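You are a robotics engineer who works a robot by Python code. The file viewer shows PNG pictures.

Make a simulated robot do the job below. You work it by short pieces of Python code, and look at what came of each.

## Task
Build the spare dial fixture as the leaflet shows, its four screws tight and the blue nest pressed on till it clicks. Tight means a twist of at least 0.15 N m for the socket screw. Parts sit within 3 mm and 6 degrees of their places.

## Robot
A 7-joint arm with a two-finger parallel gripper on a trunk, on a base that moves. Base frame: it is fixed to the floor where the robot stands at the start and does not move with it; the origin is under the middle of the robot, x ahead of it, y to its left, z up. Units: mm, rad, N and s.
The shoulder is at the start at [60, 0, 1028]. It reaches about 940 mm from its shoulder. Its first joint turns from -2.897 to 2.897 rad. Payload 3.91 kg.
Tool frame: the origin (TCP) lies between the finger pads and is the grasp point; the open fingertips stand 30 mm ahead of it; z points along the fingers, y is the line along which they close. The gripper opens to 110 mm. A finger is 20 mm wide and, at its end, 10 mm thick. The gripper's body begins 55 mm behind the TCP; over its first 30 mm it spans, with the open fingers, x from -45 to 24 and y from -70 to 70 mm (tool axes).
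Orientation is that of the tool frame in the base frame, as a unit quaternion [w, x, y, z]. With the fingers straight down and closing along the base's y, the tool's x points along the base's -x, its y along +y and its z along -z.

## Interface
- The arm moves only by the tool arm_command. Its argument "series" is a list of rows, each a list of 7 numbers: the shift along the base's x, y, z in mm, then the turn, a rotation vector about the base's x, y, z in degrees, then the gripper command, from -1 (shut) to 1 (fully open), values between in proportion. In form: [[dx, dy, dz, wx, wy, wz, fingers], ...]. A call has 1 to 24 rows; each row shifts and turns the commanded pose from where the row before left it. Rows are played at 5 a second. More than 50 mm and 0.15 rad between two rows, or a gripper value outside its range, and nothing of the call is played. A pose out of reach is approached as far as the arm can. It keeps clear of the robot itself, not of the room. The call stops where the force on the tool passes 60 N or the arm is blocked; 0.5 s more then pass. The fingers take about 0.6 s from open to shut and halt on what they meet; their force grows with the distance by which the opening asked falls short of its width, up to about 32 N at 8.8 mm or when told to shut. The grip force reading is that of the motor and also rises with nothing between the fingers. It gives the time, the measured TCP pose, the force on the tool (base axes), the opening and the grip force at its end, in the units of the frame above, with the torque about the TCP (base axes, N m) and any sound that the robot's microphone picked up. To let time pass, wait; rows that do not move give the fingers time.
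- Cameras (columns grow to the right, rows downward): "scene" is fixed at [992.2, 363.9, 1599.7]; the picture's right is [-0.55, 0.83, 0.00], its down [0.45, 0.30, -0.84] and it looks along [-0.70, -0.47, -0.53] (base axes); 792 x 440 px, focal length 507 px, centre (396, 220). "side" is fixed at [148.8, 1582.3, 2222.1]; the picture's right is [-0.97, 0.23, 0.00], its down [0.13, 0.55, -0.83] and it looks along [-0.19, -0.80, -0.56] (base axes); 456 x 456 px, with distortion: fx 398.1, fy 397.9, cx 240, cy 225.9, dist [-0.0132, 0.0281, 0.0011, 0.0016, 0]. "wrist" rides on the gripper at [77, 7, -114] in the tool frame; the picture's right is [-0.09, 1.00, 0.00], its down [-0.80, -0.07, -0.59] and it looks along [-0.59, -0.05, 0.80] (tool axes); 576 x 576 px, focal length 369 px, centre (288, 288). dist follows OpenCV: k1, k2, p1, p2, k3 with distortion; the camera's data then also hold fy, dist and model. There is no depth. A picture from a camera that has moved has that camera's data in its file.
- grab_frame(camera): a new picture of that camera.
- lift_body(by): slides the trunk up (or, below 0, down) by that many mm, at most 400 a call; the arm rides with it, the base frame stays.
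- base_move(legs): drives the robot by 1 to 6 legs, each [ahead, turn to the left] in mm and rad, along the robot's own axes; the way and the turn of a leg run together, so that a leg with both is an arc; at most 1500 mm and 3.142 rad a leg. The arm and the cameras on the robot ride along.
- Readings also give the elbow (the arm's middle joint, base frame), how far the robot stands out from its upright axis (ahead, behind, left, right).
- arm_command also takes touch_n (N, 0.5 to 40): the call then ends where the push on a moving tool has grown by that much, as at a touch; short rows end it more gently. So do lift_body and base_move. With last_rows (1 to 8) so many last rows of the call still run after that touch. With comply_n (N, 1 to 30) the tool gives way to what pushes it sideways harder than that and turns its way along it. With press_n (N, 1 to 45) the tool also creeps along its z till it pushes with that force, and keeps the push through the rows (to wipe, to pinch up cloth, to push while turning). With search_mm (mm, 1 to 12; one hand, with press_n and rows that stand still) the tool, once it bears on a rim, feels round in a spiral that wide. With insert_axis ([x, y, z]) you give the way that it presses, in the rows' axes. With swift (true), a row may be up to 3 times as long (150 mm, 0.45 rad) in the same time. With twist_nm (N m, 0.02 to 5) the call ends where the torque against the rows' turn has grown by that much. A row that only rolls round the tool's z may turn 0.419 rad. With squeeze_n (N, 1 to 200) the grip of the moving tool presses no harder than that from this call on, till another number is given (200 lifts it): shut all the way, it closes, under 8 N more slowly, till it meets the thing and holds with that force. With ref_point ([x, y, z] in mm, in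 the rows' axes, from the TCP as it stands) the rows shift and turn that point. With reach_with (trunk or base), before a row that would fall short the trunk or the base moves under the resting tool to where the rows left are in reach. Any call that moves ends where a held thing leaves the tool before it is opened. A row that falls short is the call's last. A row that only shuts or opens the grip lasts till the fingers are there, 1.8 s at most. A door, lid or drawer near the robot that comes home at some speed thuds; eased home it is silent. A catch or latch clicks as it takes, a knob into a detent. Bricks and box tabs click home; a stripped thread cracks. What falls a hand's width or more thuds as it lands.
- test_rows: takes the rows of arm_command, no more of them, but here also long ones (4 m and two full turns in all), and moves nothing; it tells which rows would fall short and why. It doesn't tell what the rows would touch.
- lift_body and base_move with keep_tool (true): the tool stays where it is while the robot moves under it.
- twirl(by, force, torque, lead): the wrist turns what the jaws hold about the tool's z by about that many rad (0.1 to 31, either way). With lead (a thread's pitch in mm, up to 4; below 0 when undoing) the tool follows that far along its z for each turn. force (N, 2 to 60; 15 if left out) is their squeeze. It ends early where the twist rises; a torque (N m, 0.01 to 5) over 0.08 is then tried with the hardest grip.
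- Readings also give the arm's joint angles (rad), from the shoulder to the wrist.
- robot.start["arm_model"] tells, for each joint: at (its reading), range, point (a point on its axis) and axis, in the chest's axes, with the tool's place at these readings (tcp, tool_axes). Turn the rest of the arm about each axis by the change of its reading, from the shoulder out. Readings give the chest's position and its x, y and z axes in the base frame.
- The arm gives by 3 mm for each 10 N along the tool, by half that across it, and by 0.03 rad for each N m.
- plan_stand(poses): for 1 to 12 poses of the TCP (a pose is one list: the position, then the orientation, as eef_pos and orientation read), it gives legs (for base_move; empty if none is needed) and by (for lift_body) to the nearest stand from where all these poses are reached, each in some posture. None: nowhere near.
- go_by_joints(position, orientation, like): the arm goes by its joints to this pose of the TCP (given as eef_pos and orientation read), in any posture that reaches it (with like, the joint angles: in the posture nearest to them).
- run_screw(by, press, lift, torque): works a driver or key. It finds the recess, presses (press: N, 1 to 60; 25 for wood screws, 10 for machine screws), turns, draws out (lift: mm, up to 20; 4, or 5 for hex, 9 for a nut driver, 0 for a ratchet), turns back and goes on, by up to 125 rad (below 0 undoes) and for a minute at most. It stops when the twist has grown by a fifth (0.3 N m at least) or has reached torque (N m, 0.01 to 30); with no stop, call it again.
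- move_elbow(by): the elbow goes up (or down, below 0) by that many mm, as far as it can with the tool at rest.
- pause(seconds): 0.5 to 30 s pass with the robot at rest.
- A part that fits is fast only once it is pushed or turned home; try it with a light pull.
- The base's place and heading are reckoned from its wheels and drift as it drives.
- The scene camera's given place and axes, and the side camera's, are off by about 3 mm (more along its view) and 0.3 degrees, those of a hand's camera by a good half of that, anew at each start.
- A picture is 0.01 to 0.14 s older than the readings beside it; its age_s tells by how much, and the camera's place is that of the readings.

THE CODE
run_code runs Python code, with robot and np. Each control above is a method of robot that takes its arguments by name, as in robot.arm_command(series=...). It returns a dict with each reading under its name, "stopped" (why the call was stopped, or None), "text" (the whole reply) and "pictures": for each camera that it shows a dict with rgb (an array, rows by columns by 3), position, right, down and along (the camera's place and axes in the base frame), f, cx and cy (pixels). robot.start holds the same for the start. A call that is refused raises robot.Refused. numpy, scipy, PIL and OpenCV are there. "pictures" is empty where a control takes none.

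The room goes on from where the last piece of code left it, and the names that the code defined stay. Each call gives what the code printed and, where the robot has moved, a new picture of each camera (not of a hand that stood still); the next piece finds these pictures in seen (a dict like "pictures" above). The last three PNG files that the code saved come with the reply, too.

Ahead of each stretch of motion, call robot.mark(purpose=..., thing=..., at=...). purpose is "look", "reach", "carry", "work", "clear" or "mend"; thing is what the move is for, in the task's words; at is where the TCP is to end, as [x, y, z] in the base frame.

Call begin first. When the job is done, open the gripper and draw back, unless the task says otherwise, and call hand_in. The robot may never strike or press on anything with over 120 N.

Request:
begin()

```text
The code runs in /workdir/runs/start0.
t: 0.0
eef_pos: [-159.3, -360.1, 1085.2]
orientation: [0.0, 0.0, 1.0, 0.0]
force: [0.7, 0.7, -0.9]
torque: [0.01, 0.01, 0.01]
finger_gap: 109.7
gripper_force: 0.1
joint angles: [2.299, 0.131, 0.197, 1.868, -0.028, 1.145, -2.089]
elbow: [8.4, -70.2, 1401.6]
trunk travel left (down, up): [-473.0, 137.0]
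robot x, y, heading: [-5.1, -2.2, 0.0]
stands out: [250.0, 262.0, 258.0, 429.0]
chest position: [-0.4, -1.0, 1028.0]
chest axes: [[1.0, 0.0, 0.0001], [0.0, 1.0, 0.0], [-0.0001, 0.0, 1.0]]
at 0 s; pictures: scene, wrist, side
```

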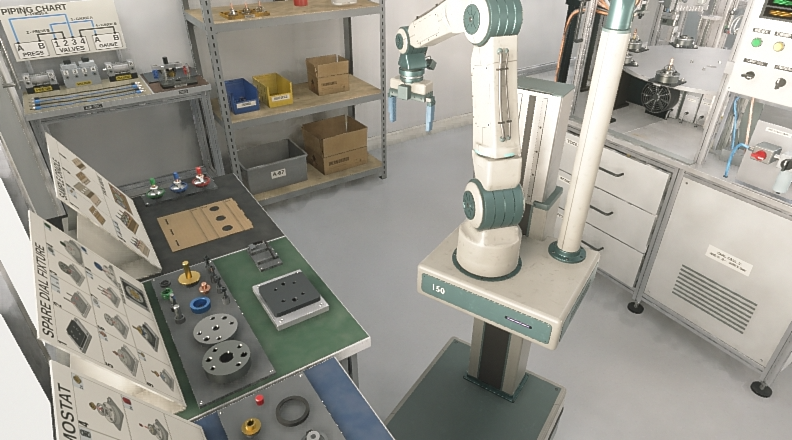

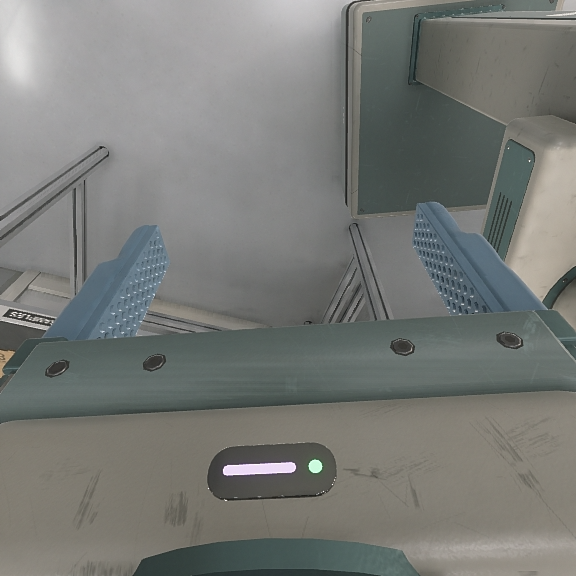

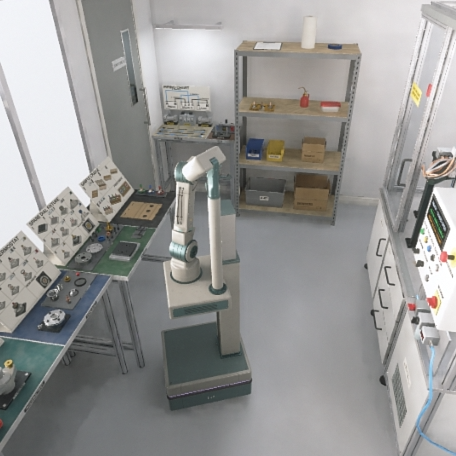

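```python
import numpy as np, cv2
from PIL import Image
s=robot.start
print({k:v for k,v in s.items() if k not in('pictures',)})
for k,p in s['pictures'].items():
    print(k,{a:b for a,b in p.items() if a!='rgb'})
def crop(p,x0,y0,x1,y1,sc,name):
    im=p['rgb'] if isinstance(p,dict) else p
    c=cv2.resize(np.ascontiguousarray(im[y0:y1,x0:x1]),None,fx=sc,fy=sc,interpolation=cv2.INTER_CUBIC)
    Image.fromarray(c).save(name)
crop(s['pictures']['scene'],130,220,380,420,5,'a.png')
crop(s['pictures']['scene'],20,200,200,420,5,'b.png')
print([m for m in dir(robot) if not m.startswith('_')])
```

```text
{'stopped': None, 'text': 't: 0.0\neef_pos: [-159.3, -360.1, 1085.2]\norientation: [0.0, 0.0, 1.0, 0.0]\nforce: [0.7, 0.7, -0.9]\ntorque: [0.01, 0.01, 0.01]\nfinger_gap: 109.7\ngripper_force: 0.1\njoint angles: [2.299, 0.131, 0.197, 1.868, -0.028, 1.145, -2.089]\nelbow: [8.4, -70.2, 1401.6]\ntrunk travel left (down, up): [-473.0, 137.0]\nrobot x, y, heading: [-5.1, -2.2, 0.0]\nstands out: [250.0, 262.0, 258.0, 429.0]\nchest position: [-0.4, -1.0, 1028.0]\nchest axes: [[1.0, 0.0, 0.0001], [0.0, 1.0, 0.0], [-0.0001, 0.0, 1.0]]', 't': 0.0, 'eef_pos': [-159.3, -360.1, 1085.2], 'orientation': [0.0, 0.0, 1.0, 0.0], 'force': [0.7, 0.7, -0.9], 'torque': [0.01, 0.01, 0.01], 'finger_gap': 109.7, 'gripper_force': 0.1, 'joint angles': [2.299, 0.131, 0.197, 1.868, -0.028, 1.145, -2.089], 'elbow': [8.4, -70.2, 1401.6], 'trunk travel left (down, up)': [-473.0, 137.0], 'robot x, y, heading': [-5.1, -2.2, 0.0], 'stands out': [250.0, 262.0, 258.0, 429.0], 'chest position': [-0.4, -1.0, 1028.0], 'chest axes': [[1.0, 0.0, 0.0001], [0.0, 1.0, 0.0], [-0.0001, 0.0, 1.0]], 'arm_model': {'at': [2.2986, 0.13142, 0.19792, 1.86715, -0.0281, 1.14529, -2.09003], 'range': [[-2.86234, 2.86234], [-1.46608,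 2.05949], [-2.56563, 2.56563], [0.03491, 2.56563], [-2.86234, 2.86234], [-2.00713, 2.00713], [-3.00197, 3.00197]], 'point': [[60.1, 0.0, -159.9], [60.1, 0.0, 0.1], [50.1, -11.1, 113.1], [8.1, -69.5, 371.9], [-51.3, -171.1, 360.2], [-159.0, -359.2, 262.0], [-159.0, -359.3, 192.0]], 'axis': [[-0.0001, 0.0, -1.0], [0.7467, -0.6652, 0.0], [-0.0871, -0.0978, 0.9914], [0.8618, -0.5066, 0.0257], [-0.4525, -0.7907, -0.4124], [0.8679, -0.4968, 0.0002], [0.0, -0.0004, -1.0]], 'slides': [False, False, False, False, False, False, False], 'tcp': [-159.0, -359.3, 57.0], 'tool_axes': [[-1.0, 0.0007, 0.0], [0.0007, 1.0, -0.0004], [0.0, -0.0004, -1.0]]}}
scene {'position': array([ 992.2,  363.9, 1599.7]), 'right': array([-0.5542,  0.8324,  0.    ]), 'down': array([ 0.4453,  0.2964, -0.8449]), 'along': array([-0.7033, -0.4682, -0.5349]), 'f': 506.7, 'cx': 396.0, 'cy': 220.0, 'age_s': 0.047}
wrist {'position': array([-236.6, -353.5, 1198.5]), 'right': array([ 8.95e-02,  9.96e-01, -2.00e-04]), 'down': array([ 0.8006, -0.0719,  0.5949]), 'along': array([ 0.5924, -0.0534, -0.8038]), 'f': 369.0, 'cx': 288.0, 'cy': 288.0, 'age_s': 0.042}
side {'position': array([ 148.8, 1582.3, 2222.1]), 'right': array([-0.9729,  0.2313,  0.    ]), 'down': array([ 0.1299,  0.5465, -0.8273]), 'along': array([-0.1914, -0.8049, -0.5617]), 'f': 398.1, 'cx': 240.0, 'cy': 225.9, 'fy': 397.9, 'dist': array([-0.0132,  0.0281,  0.0011,  0.0016,  0.    ]), 'model': 'radial', 'age_s': 0.018}
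['Refused', 'start']
at 0 s; pictures: a.png, b.png
```

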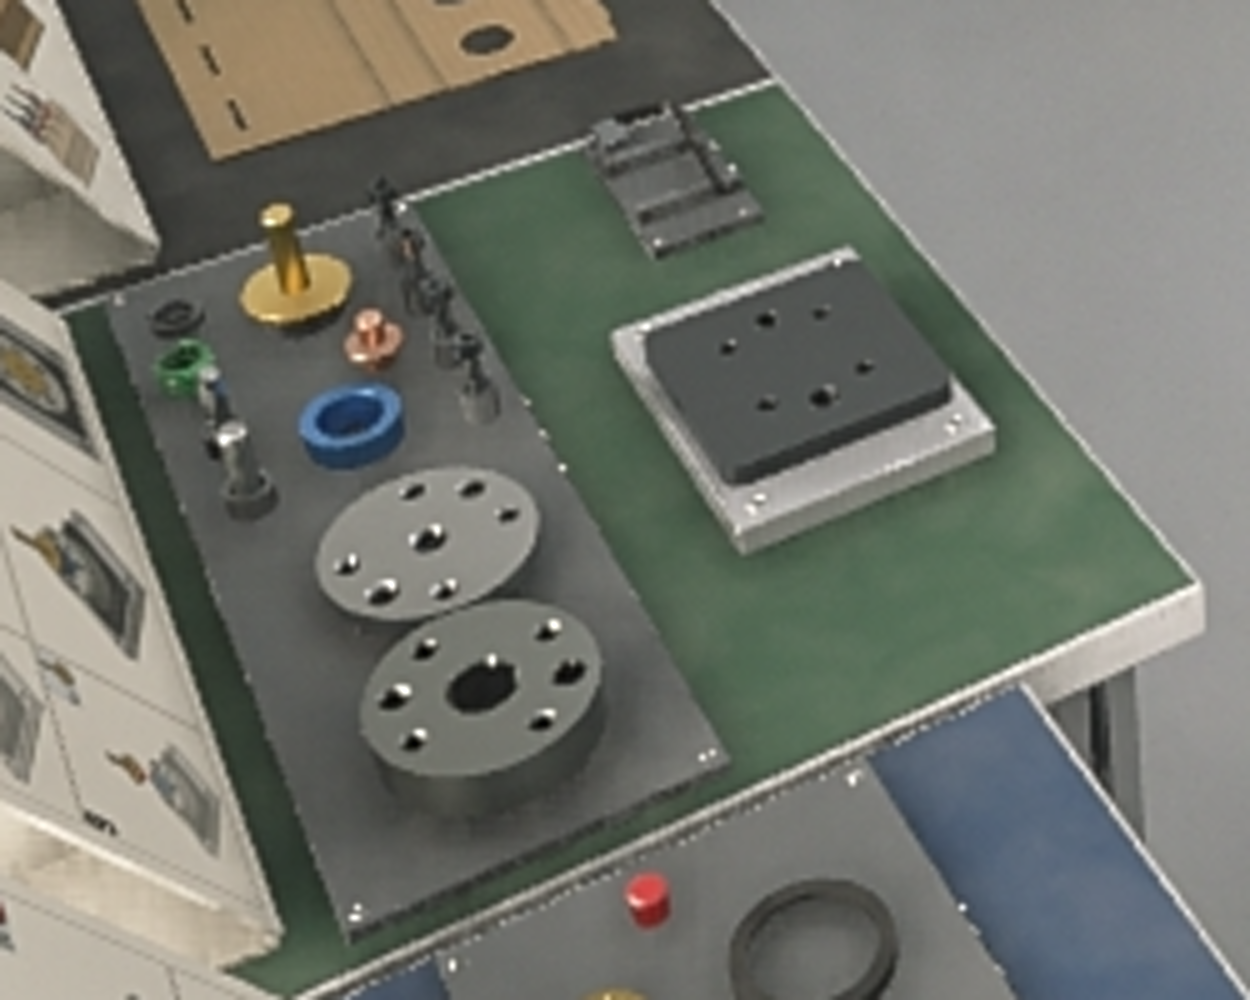

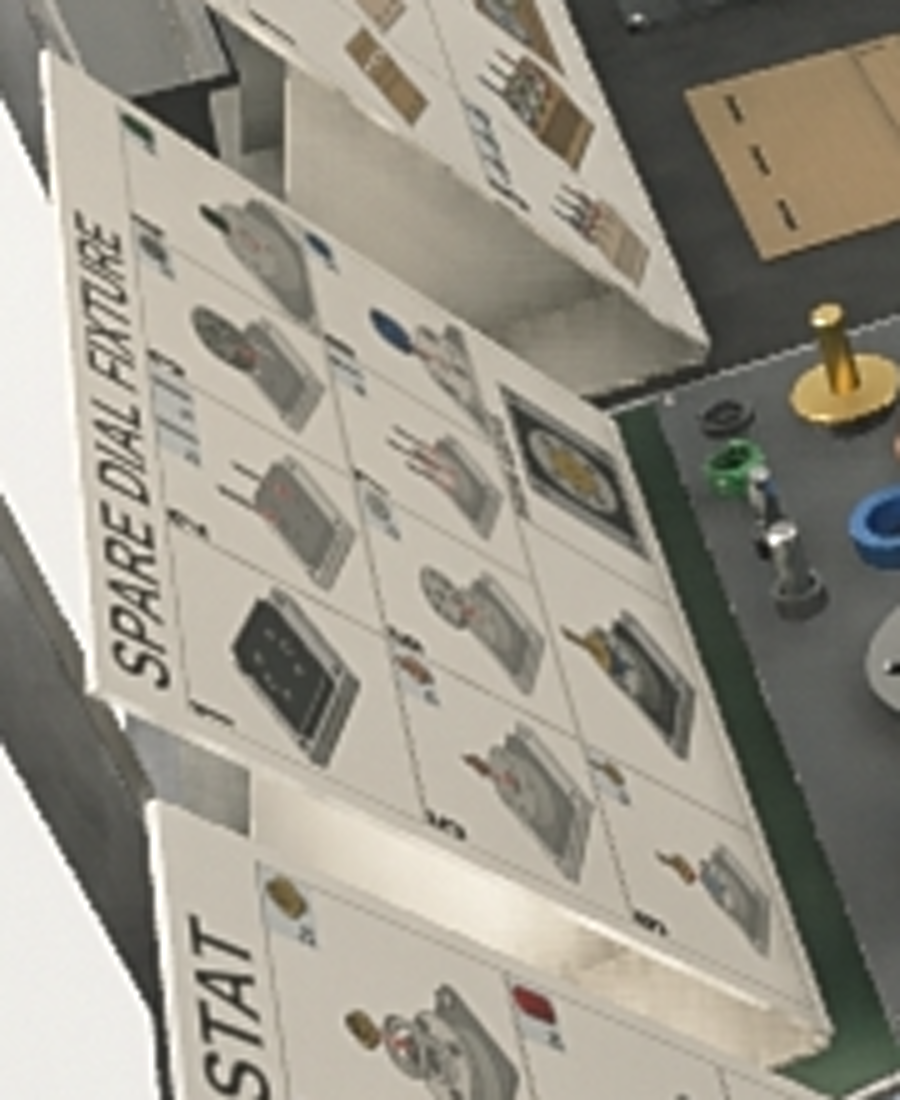

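```python
def ray(p,u,v):
    if 'dist' in p:
        K=np.array([[p['f'],0,p['cx']],[0,p['fy'],p['cy']],[0,0,1]])
        x,y=cv2.undistortPoints(np.array([[[u,v]]],float),K,np.array(p['dist']))[0,0]
    else:
        x=(u-p['cx'])/p['f'];y=(v-p['cy'])/p['f']
    d=x*np.array(p['right'])+y*np.array(p['down'])+np.array(p['along'])
    return np.array(p['position'],float),d/np.linalg.norm(d)
def onz(p,u,v,z):
    o,d=ray(p,u,v);return o+d*(z-o[2])/d[2]
def proj(p,X):
    X=np.array(X,float)-np.array(p['position'])
    z=X@np.array(p['along']);x=X@np.array(p['right'])/z;y=X@np.array(p['down'])/z
    return np.stack([p['cx']+p['f']*x,p['cy']+p.get('fy',p['f'])*y],-1)
def tri(obs):
    A=np.zeros((3,3));b=np.zeros(3);rs=[]
    for p,u,v in obs:
        o,d=ray(p,u,v);M=np.eye(3)-np.outer(d,d);A+=M;b+=M@o;rs.append((o,M))
    X=np.linalg.solve(A,b)
    return X,[round(float(np.linalg.norm(M@(X-o))),2) for o,M in rs]
np.set_printoptions(precision=2,suppress=True,linewidth=150)
def avg(cam,n=6):
    fs=[robot.grab_frame(camera=cam) for i in range(n)]
    p=dict(fs[0]['pictures'][cam])
    p['rgb']=np.mean([f['pictures'][cam]['rgb'].astype(float) for f in fs],0).round().astype(np.uint8)
    return p
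S0=avg('scene',8);D0=avg('side',8)
crop(D0,20,170,170,300,7,'a.png')
crop(S0,130,220,380,420,5,'b.png')
```

```text
at 0 s; pictures: a.png, b.png
```

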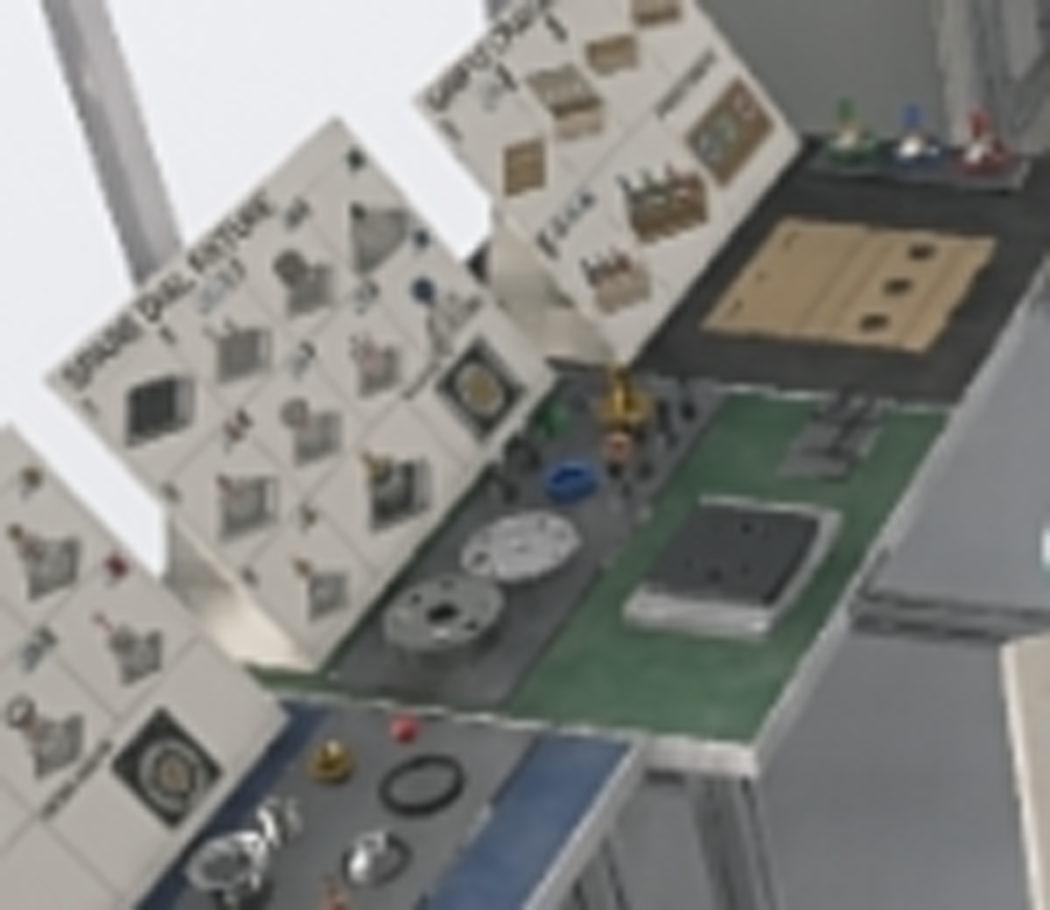

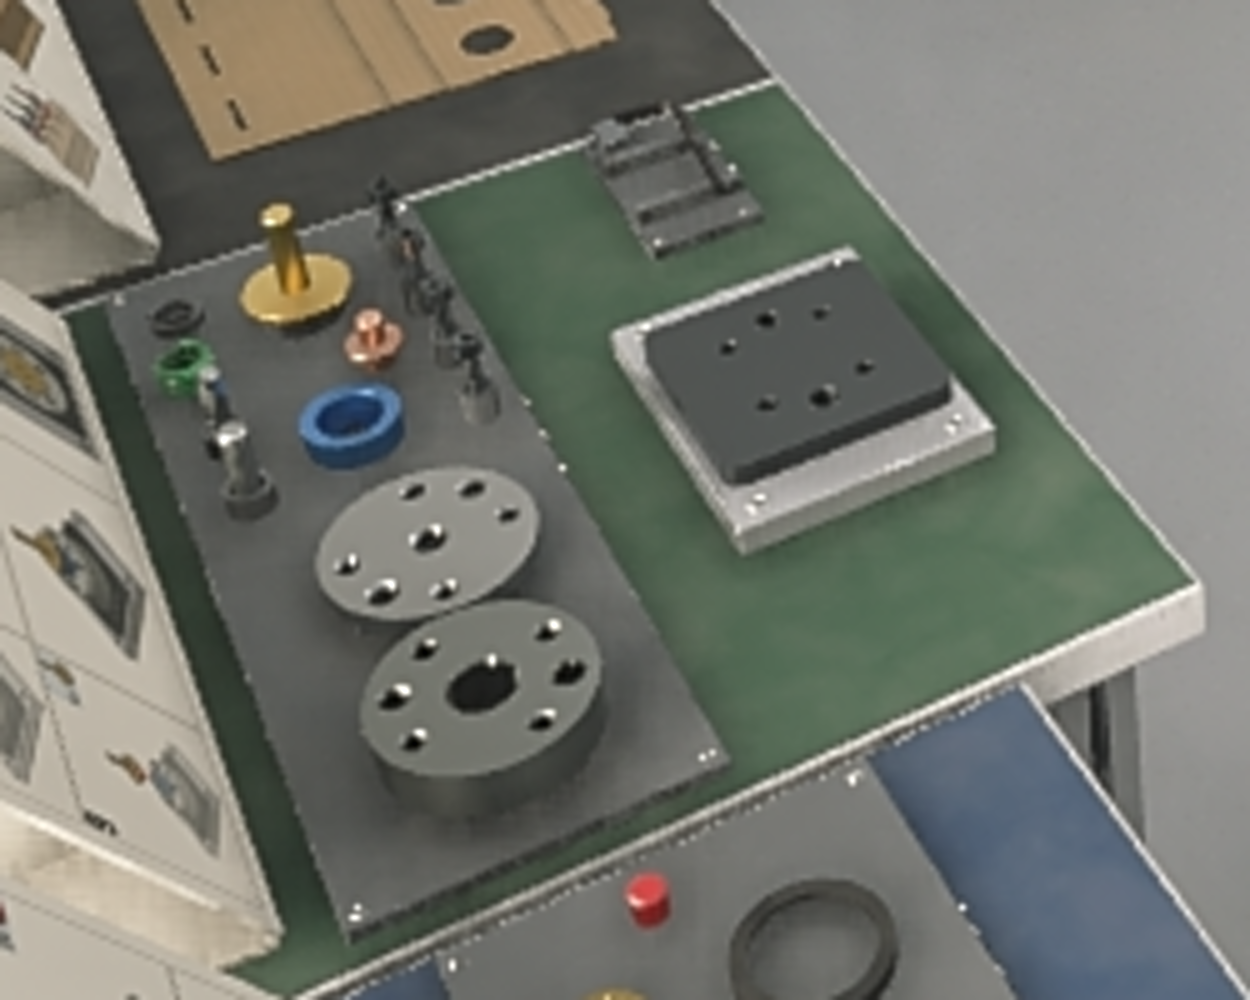

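```python
def sc(x,y): return (S0,130+(x+.5)/5-.5,220+(y+.5)/5-.5)
def sb(x,y): return (S0,20+(x+.5)/5-.5,200+(y+.5)/5-.5)
def sd(x,y): return (D0,20+(x+.5)/7-.5,170+(y+.5)/7-.5)
pts={'benchFL':[sc(1197,583),sd(755,745)],'benchFR':[sc(778,80),sd(950,405)],
'blue':[sc(351,413),sd(571,476)],'disc':[sc(428,540),sd(521,546)],'body':[sc(482,686),sd(443,611)],
'plateA':[sc(742,528),sd(625,607)],'plateB':[sc(994,424),sd(768,620)],'plateC':[sc(848,248),sd(838,510)],
'leafTL':[sb(90,690),sd(45,378)],'leafTR':[sb(45,52),sd(337,118)],'leafBL':[sb(830,1035),sd(318,668)],'leafBR':[sb(612,415),sd(555,372)],
'brass':[sc(277,213),sd(620,370)]}
for k,v in pts.items(): print(k,*tri(v))
```

```text
benchFL [ 364.13 -125.14  801.33] [1.87, 1.87]
benchFR [ 190.34 -541.41  811.15] [2.73, 2.73]
blue [ 512.71 -490.86  825.83] [0.18, 0.18]
disc [ 547.75 -395.54  827.16] [0.06, 0.06]
body [ 598.12 -298.41  842.96] [0.27, 0.27]
plateA [ 462.62 -296.55  821.31] [1.96, 1.96]
plateB [ 350.46 -249.49  822.34] [3.17, 3.17]
plateC [ 291.43 -393.12  820.61] [0.96, 0.96]
leafTL [ 840.53 -357.03 1065.86] [0.44, 0.44]
leafTR [ 675.55 -734.49 1068.51] [2.68, 2.68]
leafBL [ 701.32 -299.02  804.03] [0.16, 0.16]
leafBR [ 537.8  -677.25  815.67] [0.06, 0.06]
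brass [ 467.75 -587.22  868.22] [2.34, 2.34]
at 0 s; pictures: none, as the robot has not moved
```

```python
from scipy.spatial.transform import Rotation as Rot
def rectq(p,quad,W,H):
    M=cv2.getPerspectiveTransform(np.float32([[0,0],[W,0],[W,H],[0,H]]),np.float32(quad))
    return cv2.warpPerspective(p['rgb'],M,(W,H),flags=cv2.INTER_CUBIC|cv2.WARP_INVERSE_MAP)
Image.fromarray(rectq(S0,[sb(90,690)[1:],sb(45,52)[1:],sb(612,415)[1:],sb(830,1035)[1:]],1236,900)).save('a.png')
crop(S0,235,230,295,280,16,'b.png')
crop(S0,145,250,240,330,12,'c.png')
for n,(x,y,z) in dict(dark=(175,315,815),green=(185,360,825),pin1=(210,380,850),pin2=(232,433,850),copper=(372,338,825),s1=(383,190,845),s4=(467,345,845),key=(690,140,825),plate=(795,358,835)).items():
    print(n,onz(*sc(x,y),z))
def Rdown(yaw): # yaw: heading (deg) toward which the hand camera looks
    return Rot.from_euler('z',yaw,degrees=True).as_matrix()@np.diag([-1.,1,-1])
def q_of(R):
    q=Rot.from_matrix(R).as_quat();return [float(q[3]),float(q[0]),float(q[1]),float(q[2])]
def R_of(q): return Rot.from_quat([q[1],q[2],q[3],q[0]]).as_matrix()
q=q_of(Rdown(-23))
P=[[598,-298,840],[468,-587,860],[540,-570,830],[540,-570,930],[375,-345,850],[375,-345,1000],[280,-510,830]]
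print(robot.plan_stand(poses=[p+q for p in P])['text'])
```

```text
dark [ 507.11 -632.46  815.  ]
green [ 531.05 -587.08  825.  ]
pin1 [ 548.22 -535.14  850.  ]
pin2 [ 564.76 -496.88  850.  ]
copper [ 472.21 -527.38  825.  ]
s1 [ 407.91 -593.38  845.  ]
s4 [ 464.73 -464.01  845.  ]
key [ 273.93 -520.24  825.  ]
plate [ 380.02 -341.56  835.  ]
legs: [[0.0, -1.107], [167.7, 0.0], [0.0, 1.107]]
by: 0.0
at 0 s; pictures: scene, wrist, side, a.png, b.png, c.png
```

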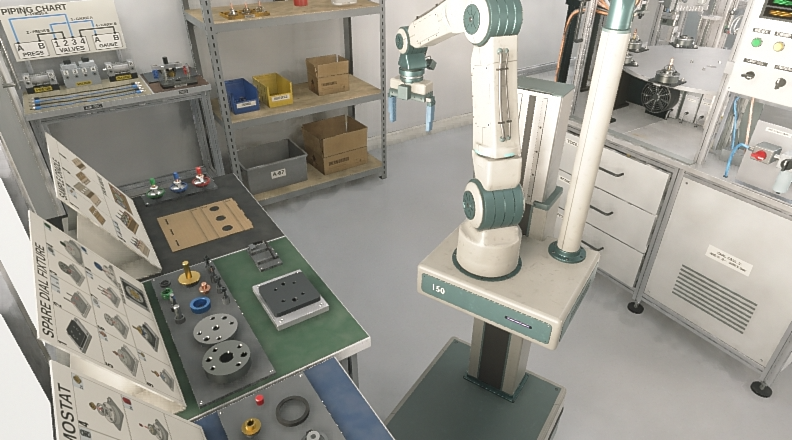

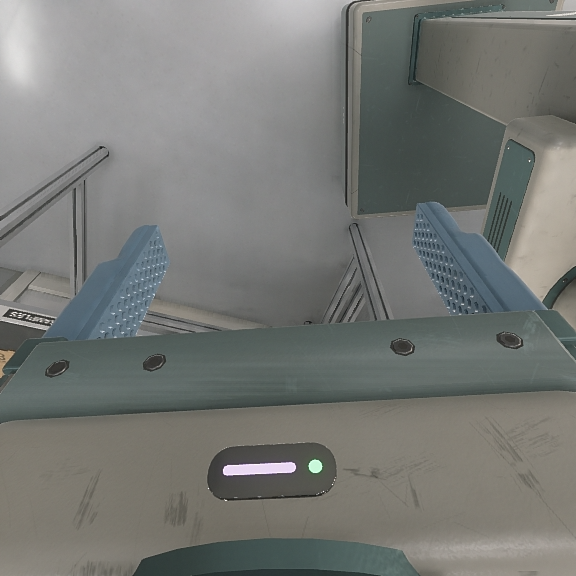

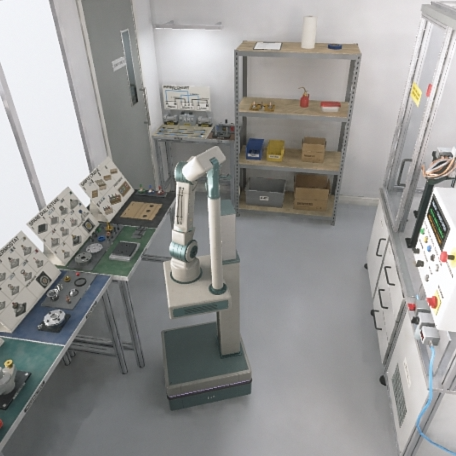

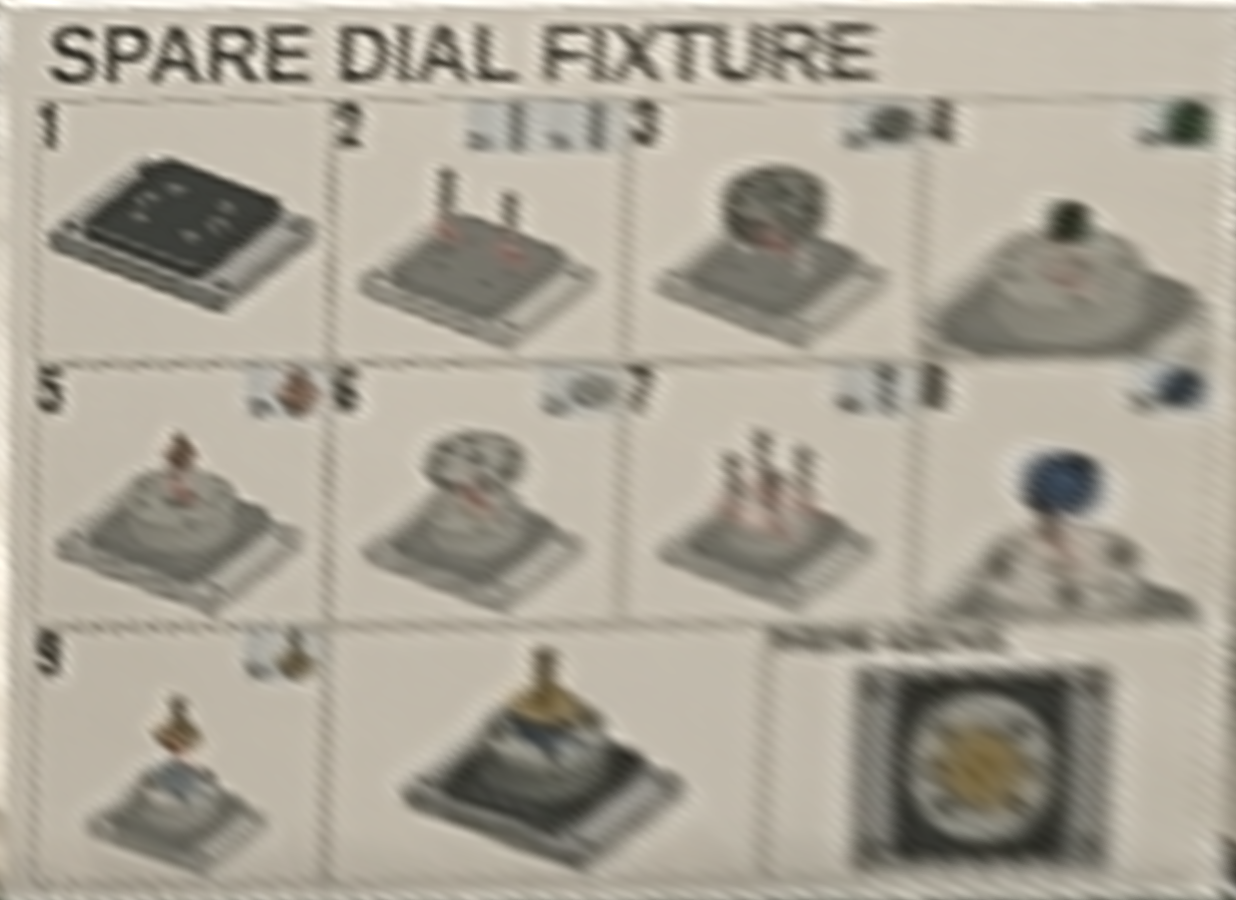

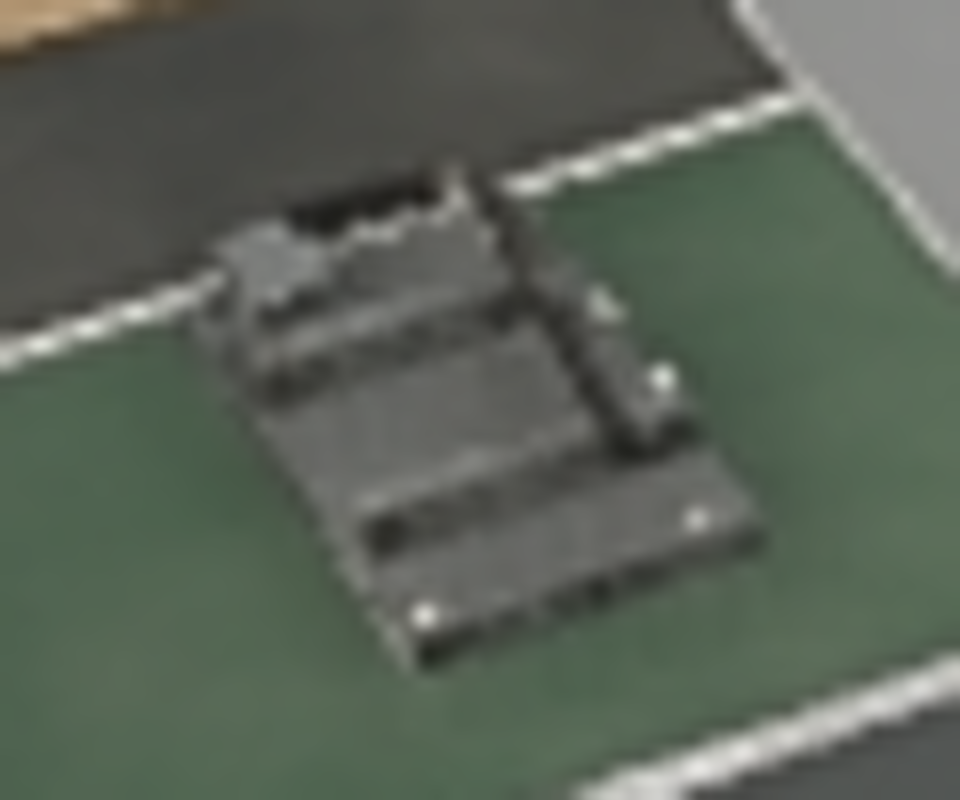

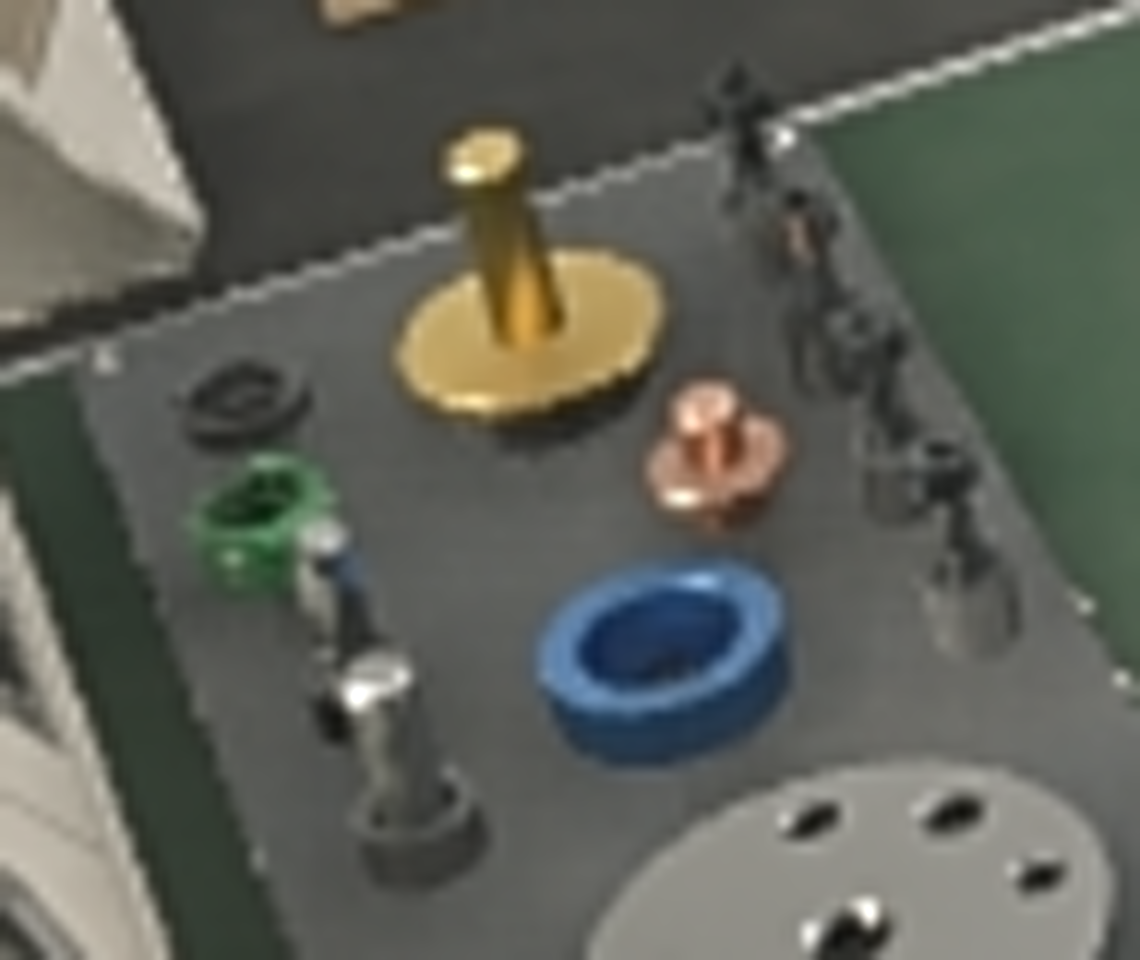

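```python
crop(D0,40,230,280,430,5,'a.png')
vv=np.array([0.920,-0.392,0]);uu=np.array([-0.392,-0.920,0])
for n,(u,v,z) in dict(legG=(143,367,0),legB=(125,373,0)).items():
    X=onz(D0,u,v,z);print(n,X,X@vv,X@uu)
W0=robot.start['pictures']['wrist']
for n,(u,v,z) in dict(l1=(105,152,0),l2=(355,226,0)).items():
    X=onz(W0,u,v,z);print(n,X,X@vv,X@uu)
print('deck',tri([(S0,553,322),(D0,170,307)]),tri([(S0,600,253),(D0,230,297)]))
AM=robot.start['arm_model']
def fk(qs,chest=np.zeros(3),CR=np.eye(3)):
    R=np.eye(3);t=np.zeros(3);pts=[]
    for i in range(7):
        a=np.array(AM['axis'][i]);a=a/np.linalg.norm(a);p=np.array(AM['point'][i])
        Ri=Rot.from_rotvec(a*(qs[i]-AM['at'][i])).as_matrix()
        t=R@(p-Ri@p)+t;R=R@Ri;pts.append(CR@(R@p+t)+chest)
    return CR@(R@np.array(AM['tcp'])+t)+chest,CR@R@np.array(AM['tool_axes']).T,np.array(pts)
print(fk(np.zeros(7)))
```

```text
legG [ 388.85 -151.66    0.  ] 417.1936063676462 -12.906633508218395
legB [ 503.49 -132.36    0.  ] 515.097323005249 -75.5924681113426
l1 [  59.75 -963.73    0.  ] 432.7491715952442 863.2109025209816
l2 [ 392.14 -168.48    0.  ] 426.80917721471155 1.2812248444225656
deck (array([160.57, 204.78, 852.51]), [0.67, 0.67]) (array([-125.09,  221.53,  866.46]), [1.29, 1.29])
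(array([ 60.18,  -0.06, 935.02]), array([[ 1., -0.,  0.],
       [ 0.,  1., -0.],
       [-0.,  0.,  1.]]), array([[  60.1 ,    0.  , -159.9 ],
       [  60.13,   -0.01,    0.1 ],
       [  60.15,   -0.1 ,  114.08],
       [  97.95,   -0.06,  380.02],
       [  60.08,   -0.09,  492.06],
       [  60.19,   -0.14,  730.02],
       [  60.15,   -0.11,  800.02]]))
at 0 s; pictures: a.png
```

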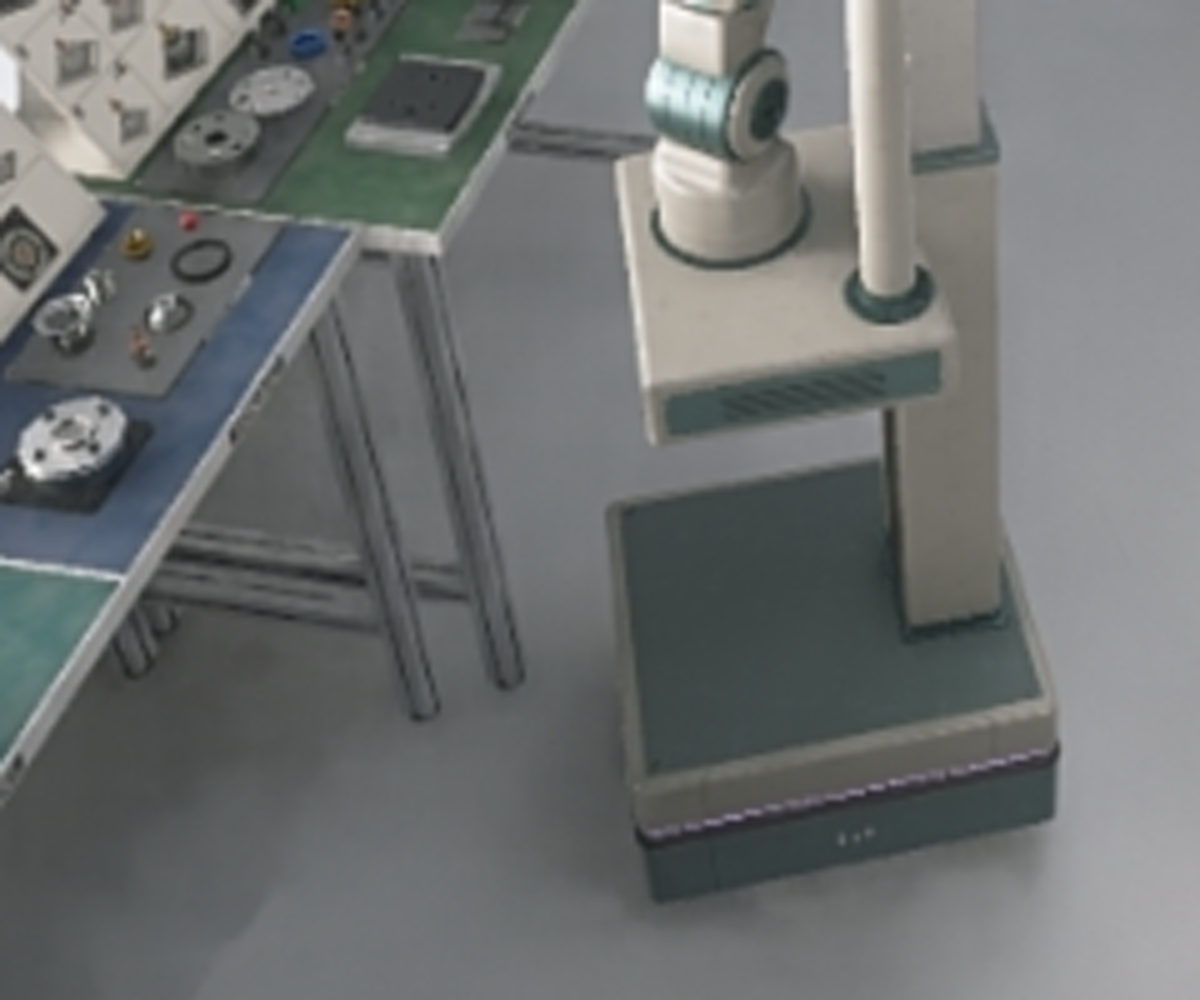

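```python
from scipy.spatial.transform import Slerp
from scipy.interpolate import CubicSpline
ST={'last':robot.start,'grip':1.0};LOG=[]
def upd(r,show=True):
    ST['last']=r;LOG.append({k:v for k,v in r.items() if k!='pictures'})
    if show:
        R=R_of(r['orientation'])
        print('t',r['t'],'pos',r['eef_pos'],'yaw %.1f'%np.degrees(np.arctan2(-R[1,0],-R[0,0])),'z',np.round(R[:,2],4).tolist(),'F',r['force'],'T',r['torque'],'gap',r['finger_gap'],'gf',r['gripper_force'],'stop',r['stopped'])
        known=('t','eef_pos','orientation','force','torque','finger_gap','gripper_force','joint angles','elbow','trunk travel left (down, up)','robot x, y, heading','stands out','chest position','chest axes')
        ex=[l for l in r['text'].split('\n') if l.split(':')[0] not in known]
        if ex: print('   ',ex)
    return r
def cur(): return np.array(ST['last']['eef_pos'],float),R_of(ST['last']['orientation'])
def g_of(mm): return float(np.clip(mm/55.-1,-1,1))
def blend(pts,rad):
    pts=[np.array(p,float) for p in pts];out=[pts[0]]
    for i in range(1,len(pts)-1):
        a,b,c=pts[i-1],pts[i],pts[i+1];la=np.linalg.norm(b-a);lc=np.linalg.norm(c-b)
        if la<1e-6 or lc<1e-6: out.append(b);continue
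        A=b+(a-b)/la*min(rad,la*.5);C=b+(c-b)/lc*min(rad,lc*.5)
        out+=[(1-t)**2*A+2*t*(1-t)*b+t*t*C for t in np.linspace(0,1,12)]
    out.append(pts[-1]);return np.array(out)
def mkrows(wps,R1=None,grip=None,step=40,rad=40,rspan=(0,1),gspan=(0,.6),nmin=2,start=None):
    p0,R0=cur() if start is None else start
    P=blend([p0]+list(wps),rad);s=np.r_[0,np.cumsum(np.linalg.norm(np.diff(P,axis=0),axis=1))]+np.arange(len(P))*1e-9
    rv=np.zeros(3) if R1 is None else Rot.from_matrix(R1@R0.T).as_rotvec()
    g0=ST['grip'];g1=g0 if grip is None else grip
    for n in range(nmin,200):
        w=np.minimum(np.minimum(np.arange(n)+.6,n-np.arange(n)-.5),2.2);f=np.r_[0,np.cumsum(w)]/w.sum()
        X=np.stack([np.interp(f*s[-1],s,P[:,k]) for k in range(3)],1)
        fr=np.clip((f-rspan[0])/(rspan[1]-rspan[0]),0,1)
        if np.linalg.norm(np.diff(X,axis=0),axis=1).max()<=step and np.diff(fr).max()*np.linalg.norm(rv)<=.145: break
    fg=np.clip((f-gspan[0])/(gspan[1]-gspan[0]),0,1)
    return [[*map(float,X[i+1]-X[i]),*map(float,np.degrees(rv*(fr[i+1]-fr[i]))),float(g0+(g1-g0)*fg[i+1])] for i in range(n)]
def play(rows,**kw):
    for i in range(0,len(rows),24):
        r=upd(robot.arm_command(series=rows[i:i+24],**kw));ST['grip']=rows[min(i+23,len(rows)-1)][6]
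        if r['stopped']: break
    return r
def mark(purpose,thing,at): robot.mark(purpose=purpose,thing=thing,at=[float(x) for x in at])
def B(v,u,z): return v*vv+u*uu+np.array([0,0,z])
def toB(X): return np.array([X@vv,X@uu,X[2]])
YAW=-23.1
def Rtilt(yaw,tilt): return Rot.from_euler('z',yaw,degrees=True).as_matrix()@Rot.from_euler('y',-tilt,degrees=True).as_matrix()@np.diag([-1.,1,-1])
p0,R0=cur()
CAMP=R0.T@(W0['position']-p0);CAMR=R0.T@np.stack([W0['right'],W0['down'],W0['along']],1)
def camat(p,R):
    A=R@CAMR;return dict(position=p+R@CAMP,right=A[:,0],down=A[:,1],along=A[:,2],f=369.,cx=288.,cy=288.)
L=np.array([tri(pts[k])[0] for k in('leafTL','leafTR','leafBR','leafBL')]);print([toB(x) for x in L])
RL=Rtilt(YAW+3,35);pL=B(530,190,1135)-RL@CAMP
print(pL,toB(pL),proj(camat(pL,RL),L))
rows=mkrows([pL],RL);print(len(rows));print(robot.test_rows(series=rows)['text'])
```

```text
[array([ 913.24,   -1.02, 1065.86]), array([ 909.42,  410.92, 1068.51]), array([760.26, 412.25, 815.67]), array([762.43,   0.18, 804.03])]
[ 531.34 -432.85 1086.53] [ 658.51  189.94 1086.53] [[475.62 331.95]
 [ 79.39 355.6 ]
 [ 19.75  38.75]
 [489.7    4.18]]
20
every row is in reach
at 0 s; pictures: scene, wrist, side
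```

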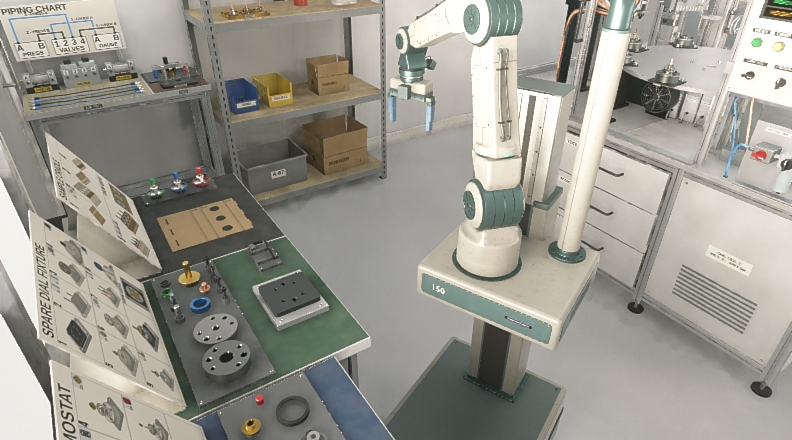

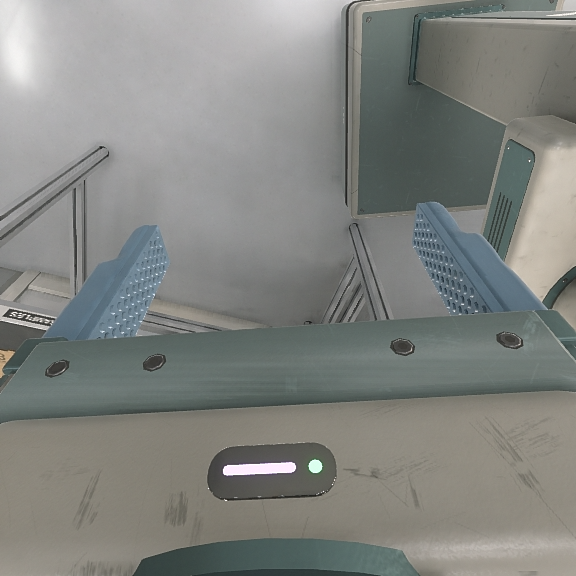

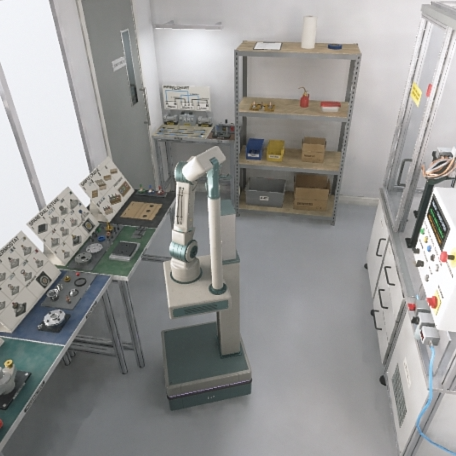

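```python
p1=B(470,250,1030);R1=Rtilt(YAW,0)
mark('look','leaflet and parts of the spare dial fixture',p1)
r=play(mkrows([p1],R1,step=48))
print(p1,r['joint angles'],r['orientation'])
W1=avg('wrist',6)
crop(np.rot90(W1['rgb'][:340],2),0,0,576,340,2.5,'a.png')
```

```text
t 3.2 pos [334.7, -414.0, 1029.5] yaw -23.2 z [-0.0004, -0.002, -1.0] F [0.3, -0.8, 0.6] T [0.01, -0.02, 0.01] gap 109.7 gf 0.1 stop None
    ["joints allow a turn about the tool's z of: [3.665, -3.316]"]
[ 334.4  -414.24 1030.  ] [1.401, 0.408, 0.543, 1.709, -0.239, 1.087, -0.379] [0.0, 0.201, 0.98, -0.001]
at 3 s; pictures: scene, wrist, side, a.png
```

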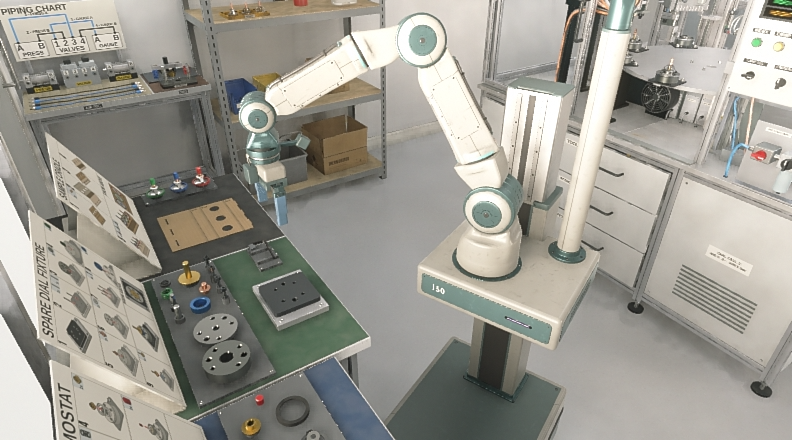

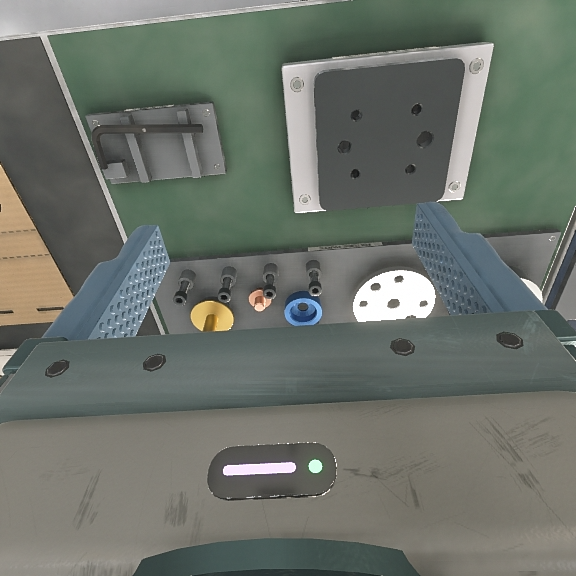

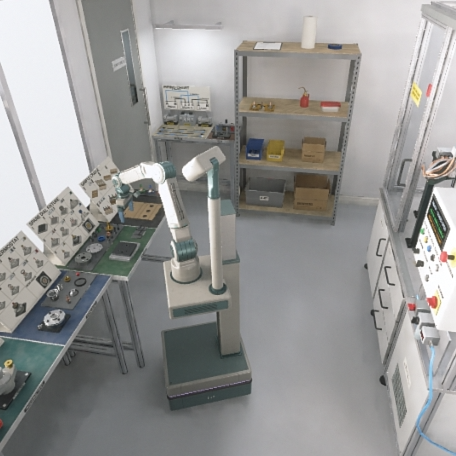

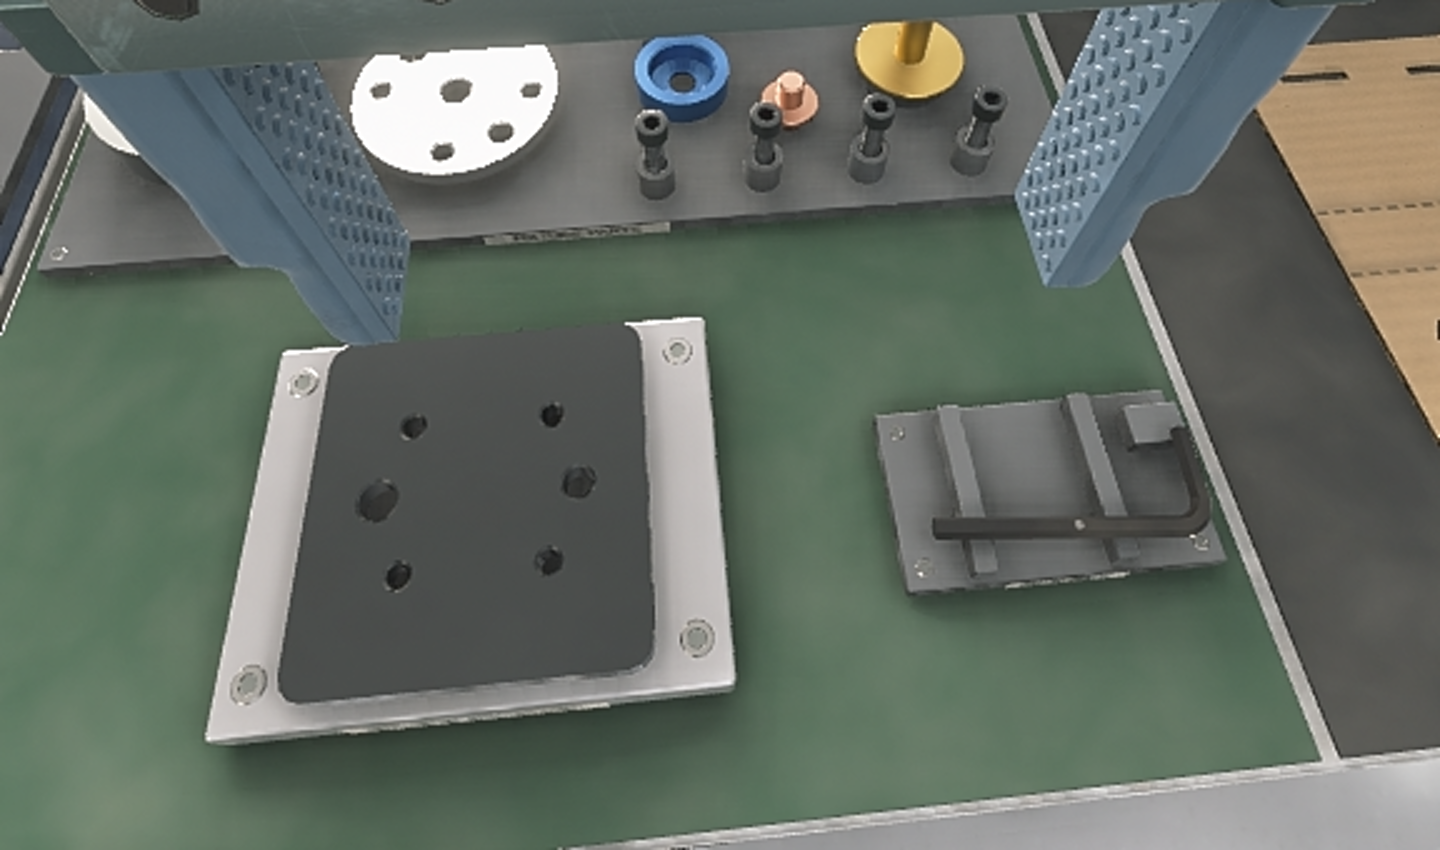

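```python
W1['tcp']=cur();S1=avg('scene',4)
mark('reach','parts of the spare dial fixture',cur()[0])
r=upd(robot.base_move(legs=[[0,-1.48],[160,0]],keep_tool=True))
print(r['text'])
```

```text
t 18.8 pos [356.4, -392.1, 1029.7] yaw -19.9 z [-0.0023, -0.0016, -1.0] F [-0.8, -0.3, 1.2] T [-0.02, -0.01, 0.03] gap 109.7 gf 0.1 stop None
t: 18.8
eef_pos: [356.4, -392.1, 1029.7]
orientation: [-0.001, 0.173, 0.985, -0.001]
force: [-0.8, -0.3, 1.2]
torque: [-0.02, -0.01, 0.03]
finger_gap: 109.7
gripper_force: 0.1
joint angles: [0.258, 0.185, 1.285, 2.122, -0.218, 0.981, 0.073]
elbow: [58.9, -297.7, 1397.5]
trunk travel left (down, up): [-473.0, 137.0]
robot x, y, heading: [24.6, -153.8, -1.419]
stands out: [350.0, 250.0, 350.0, 258.0]
chest position: [25.3, -155.1, 1028.1]
chest axes: [[0.1506, -0.9886, 0.0003], [0.9886, 0.1506, -0.0001], [0.0001, 0.0003, 1.0]]
at 19 s; pictures: scene, wrist, side
```

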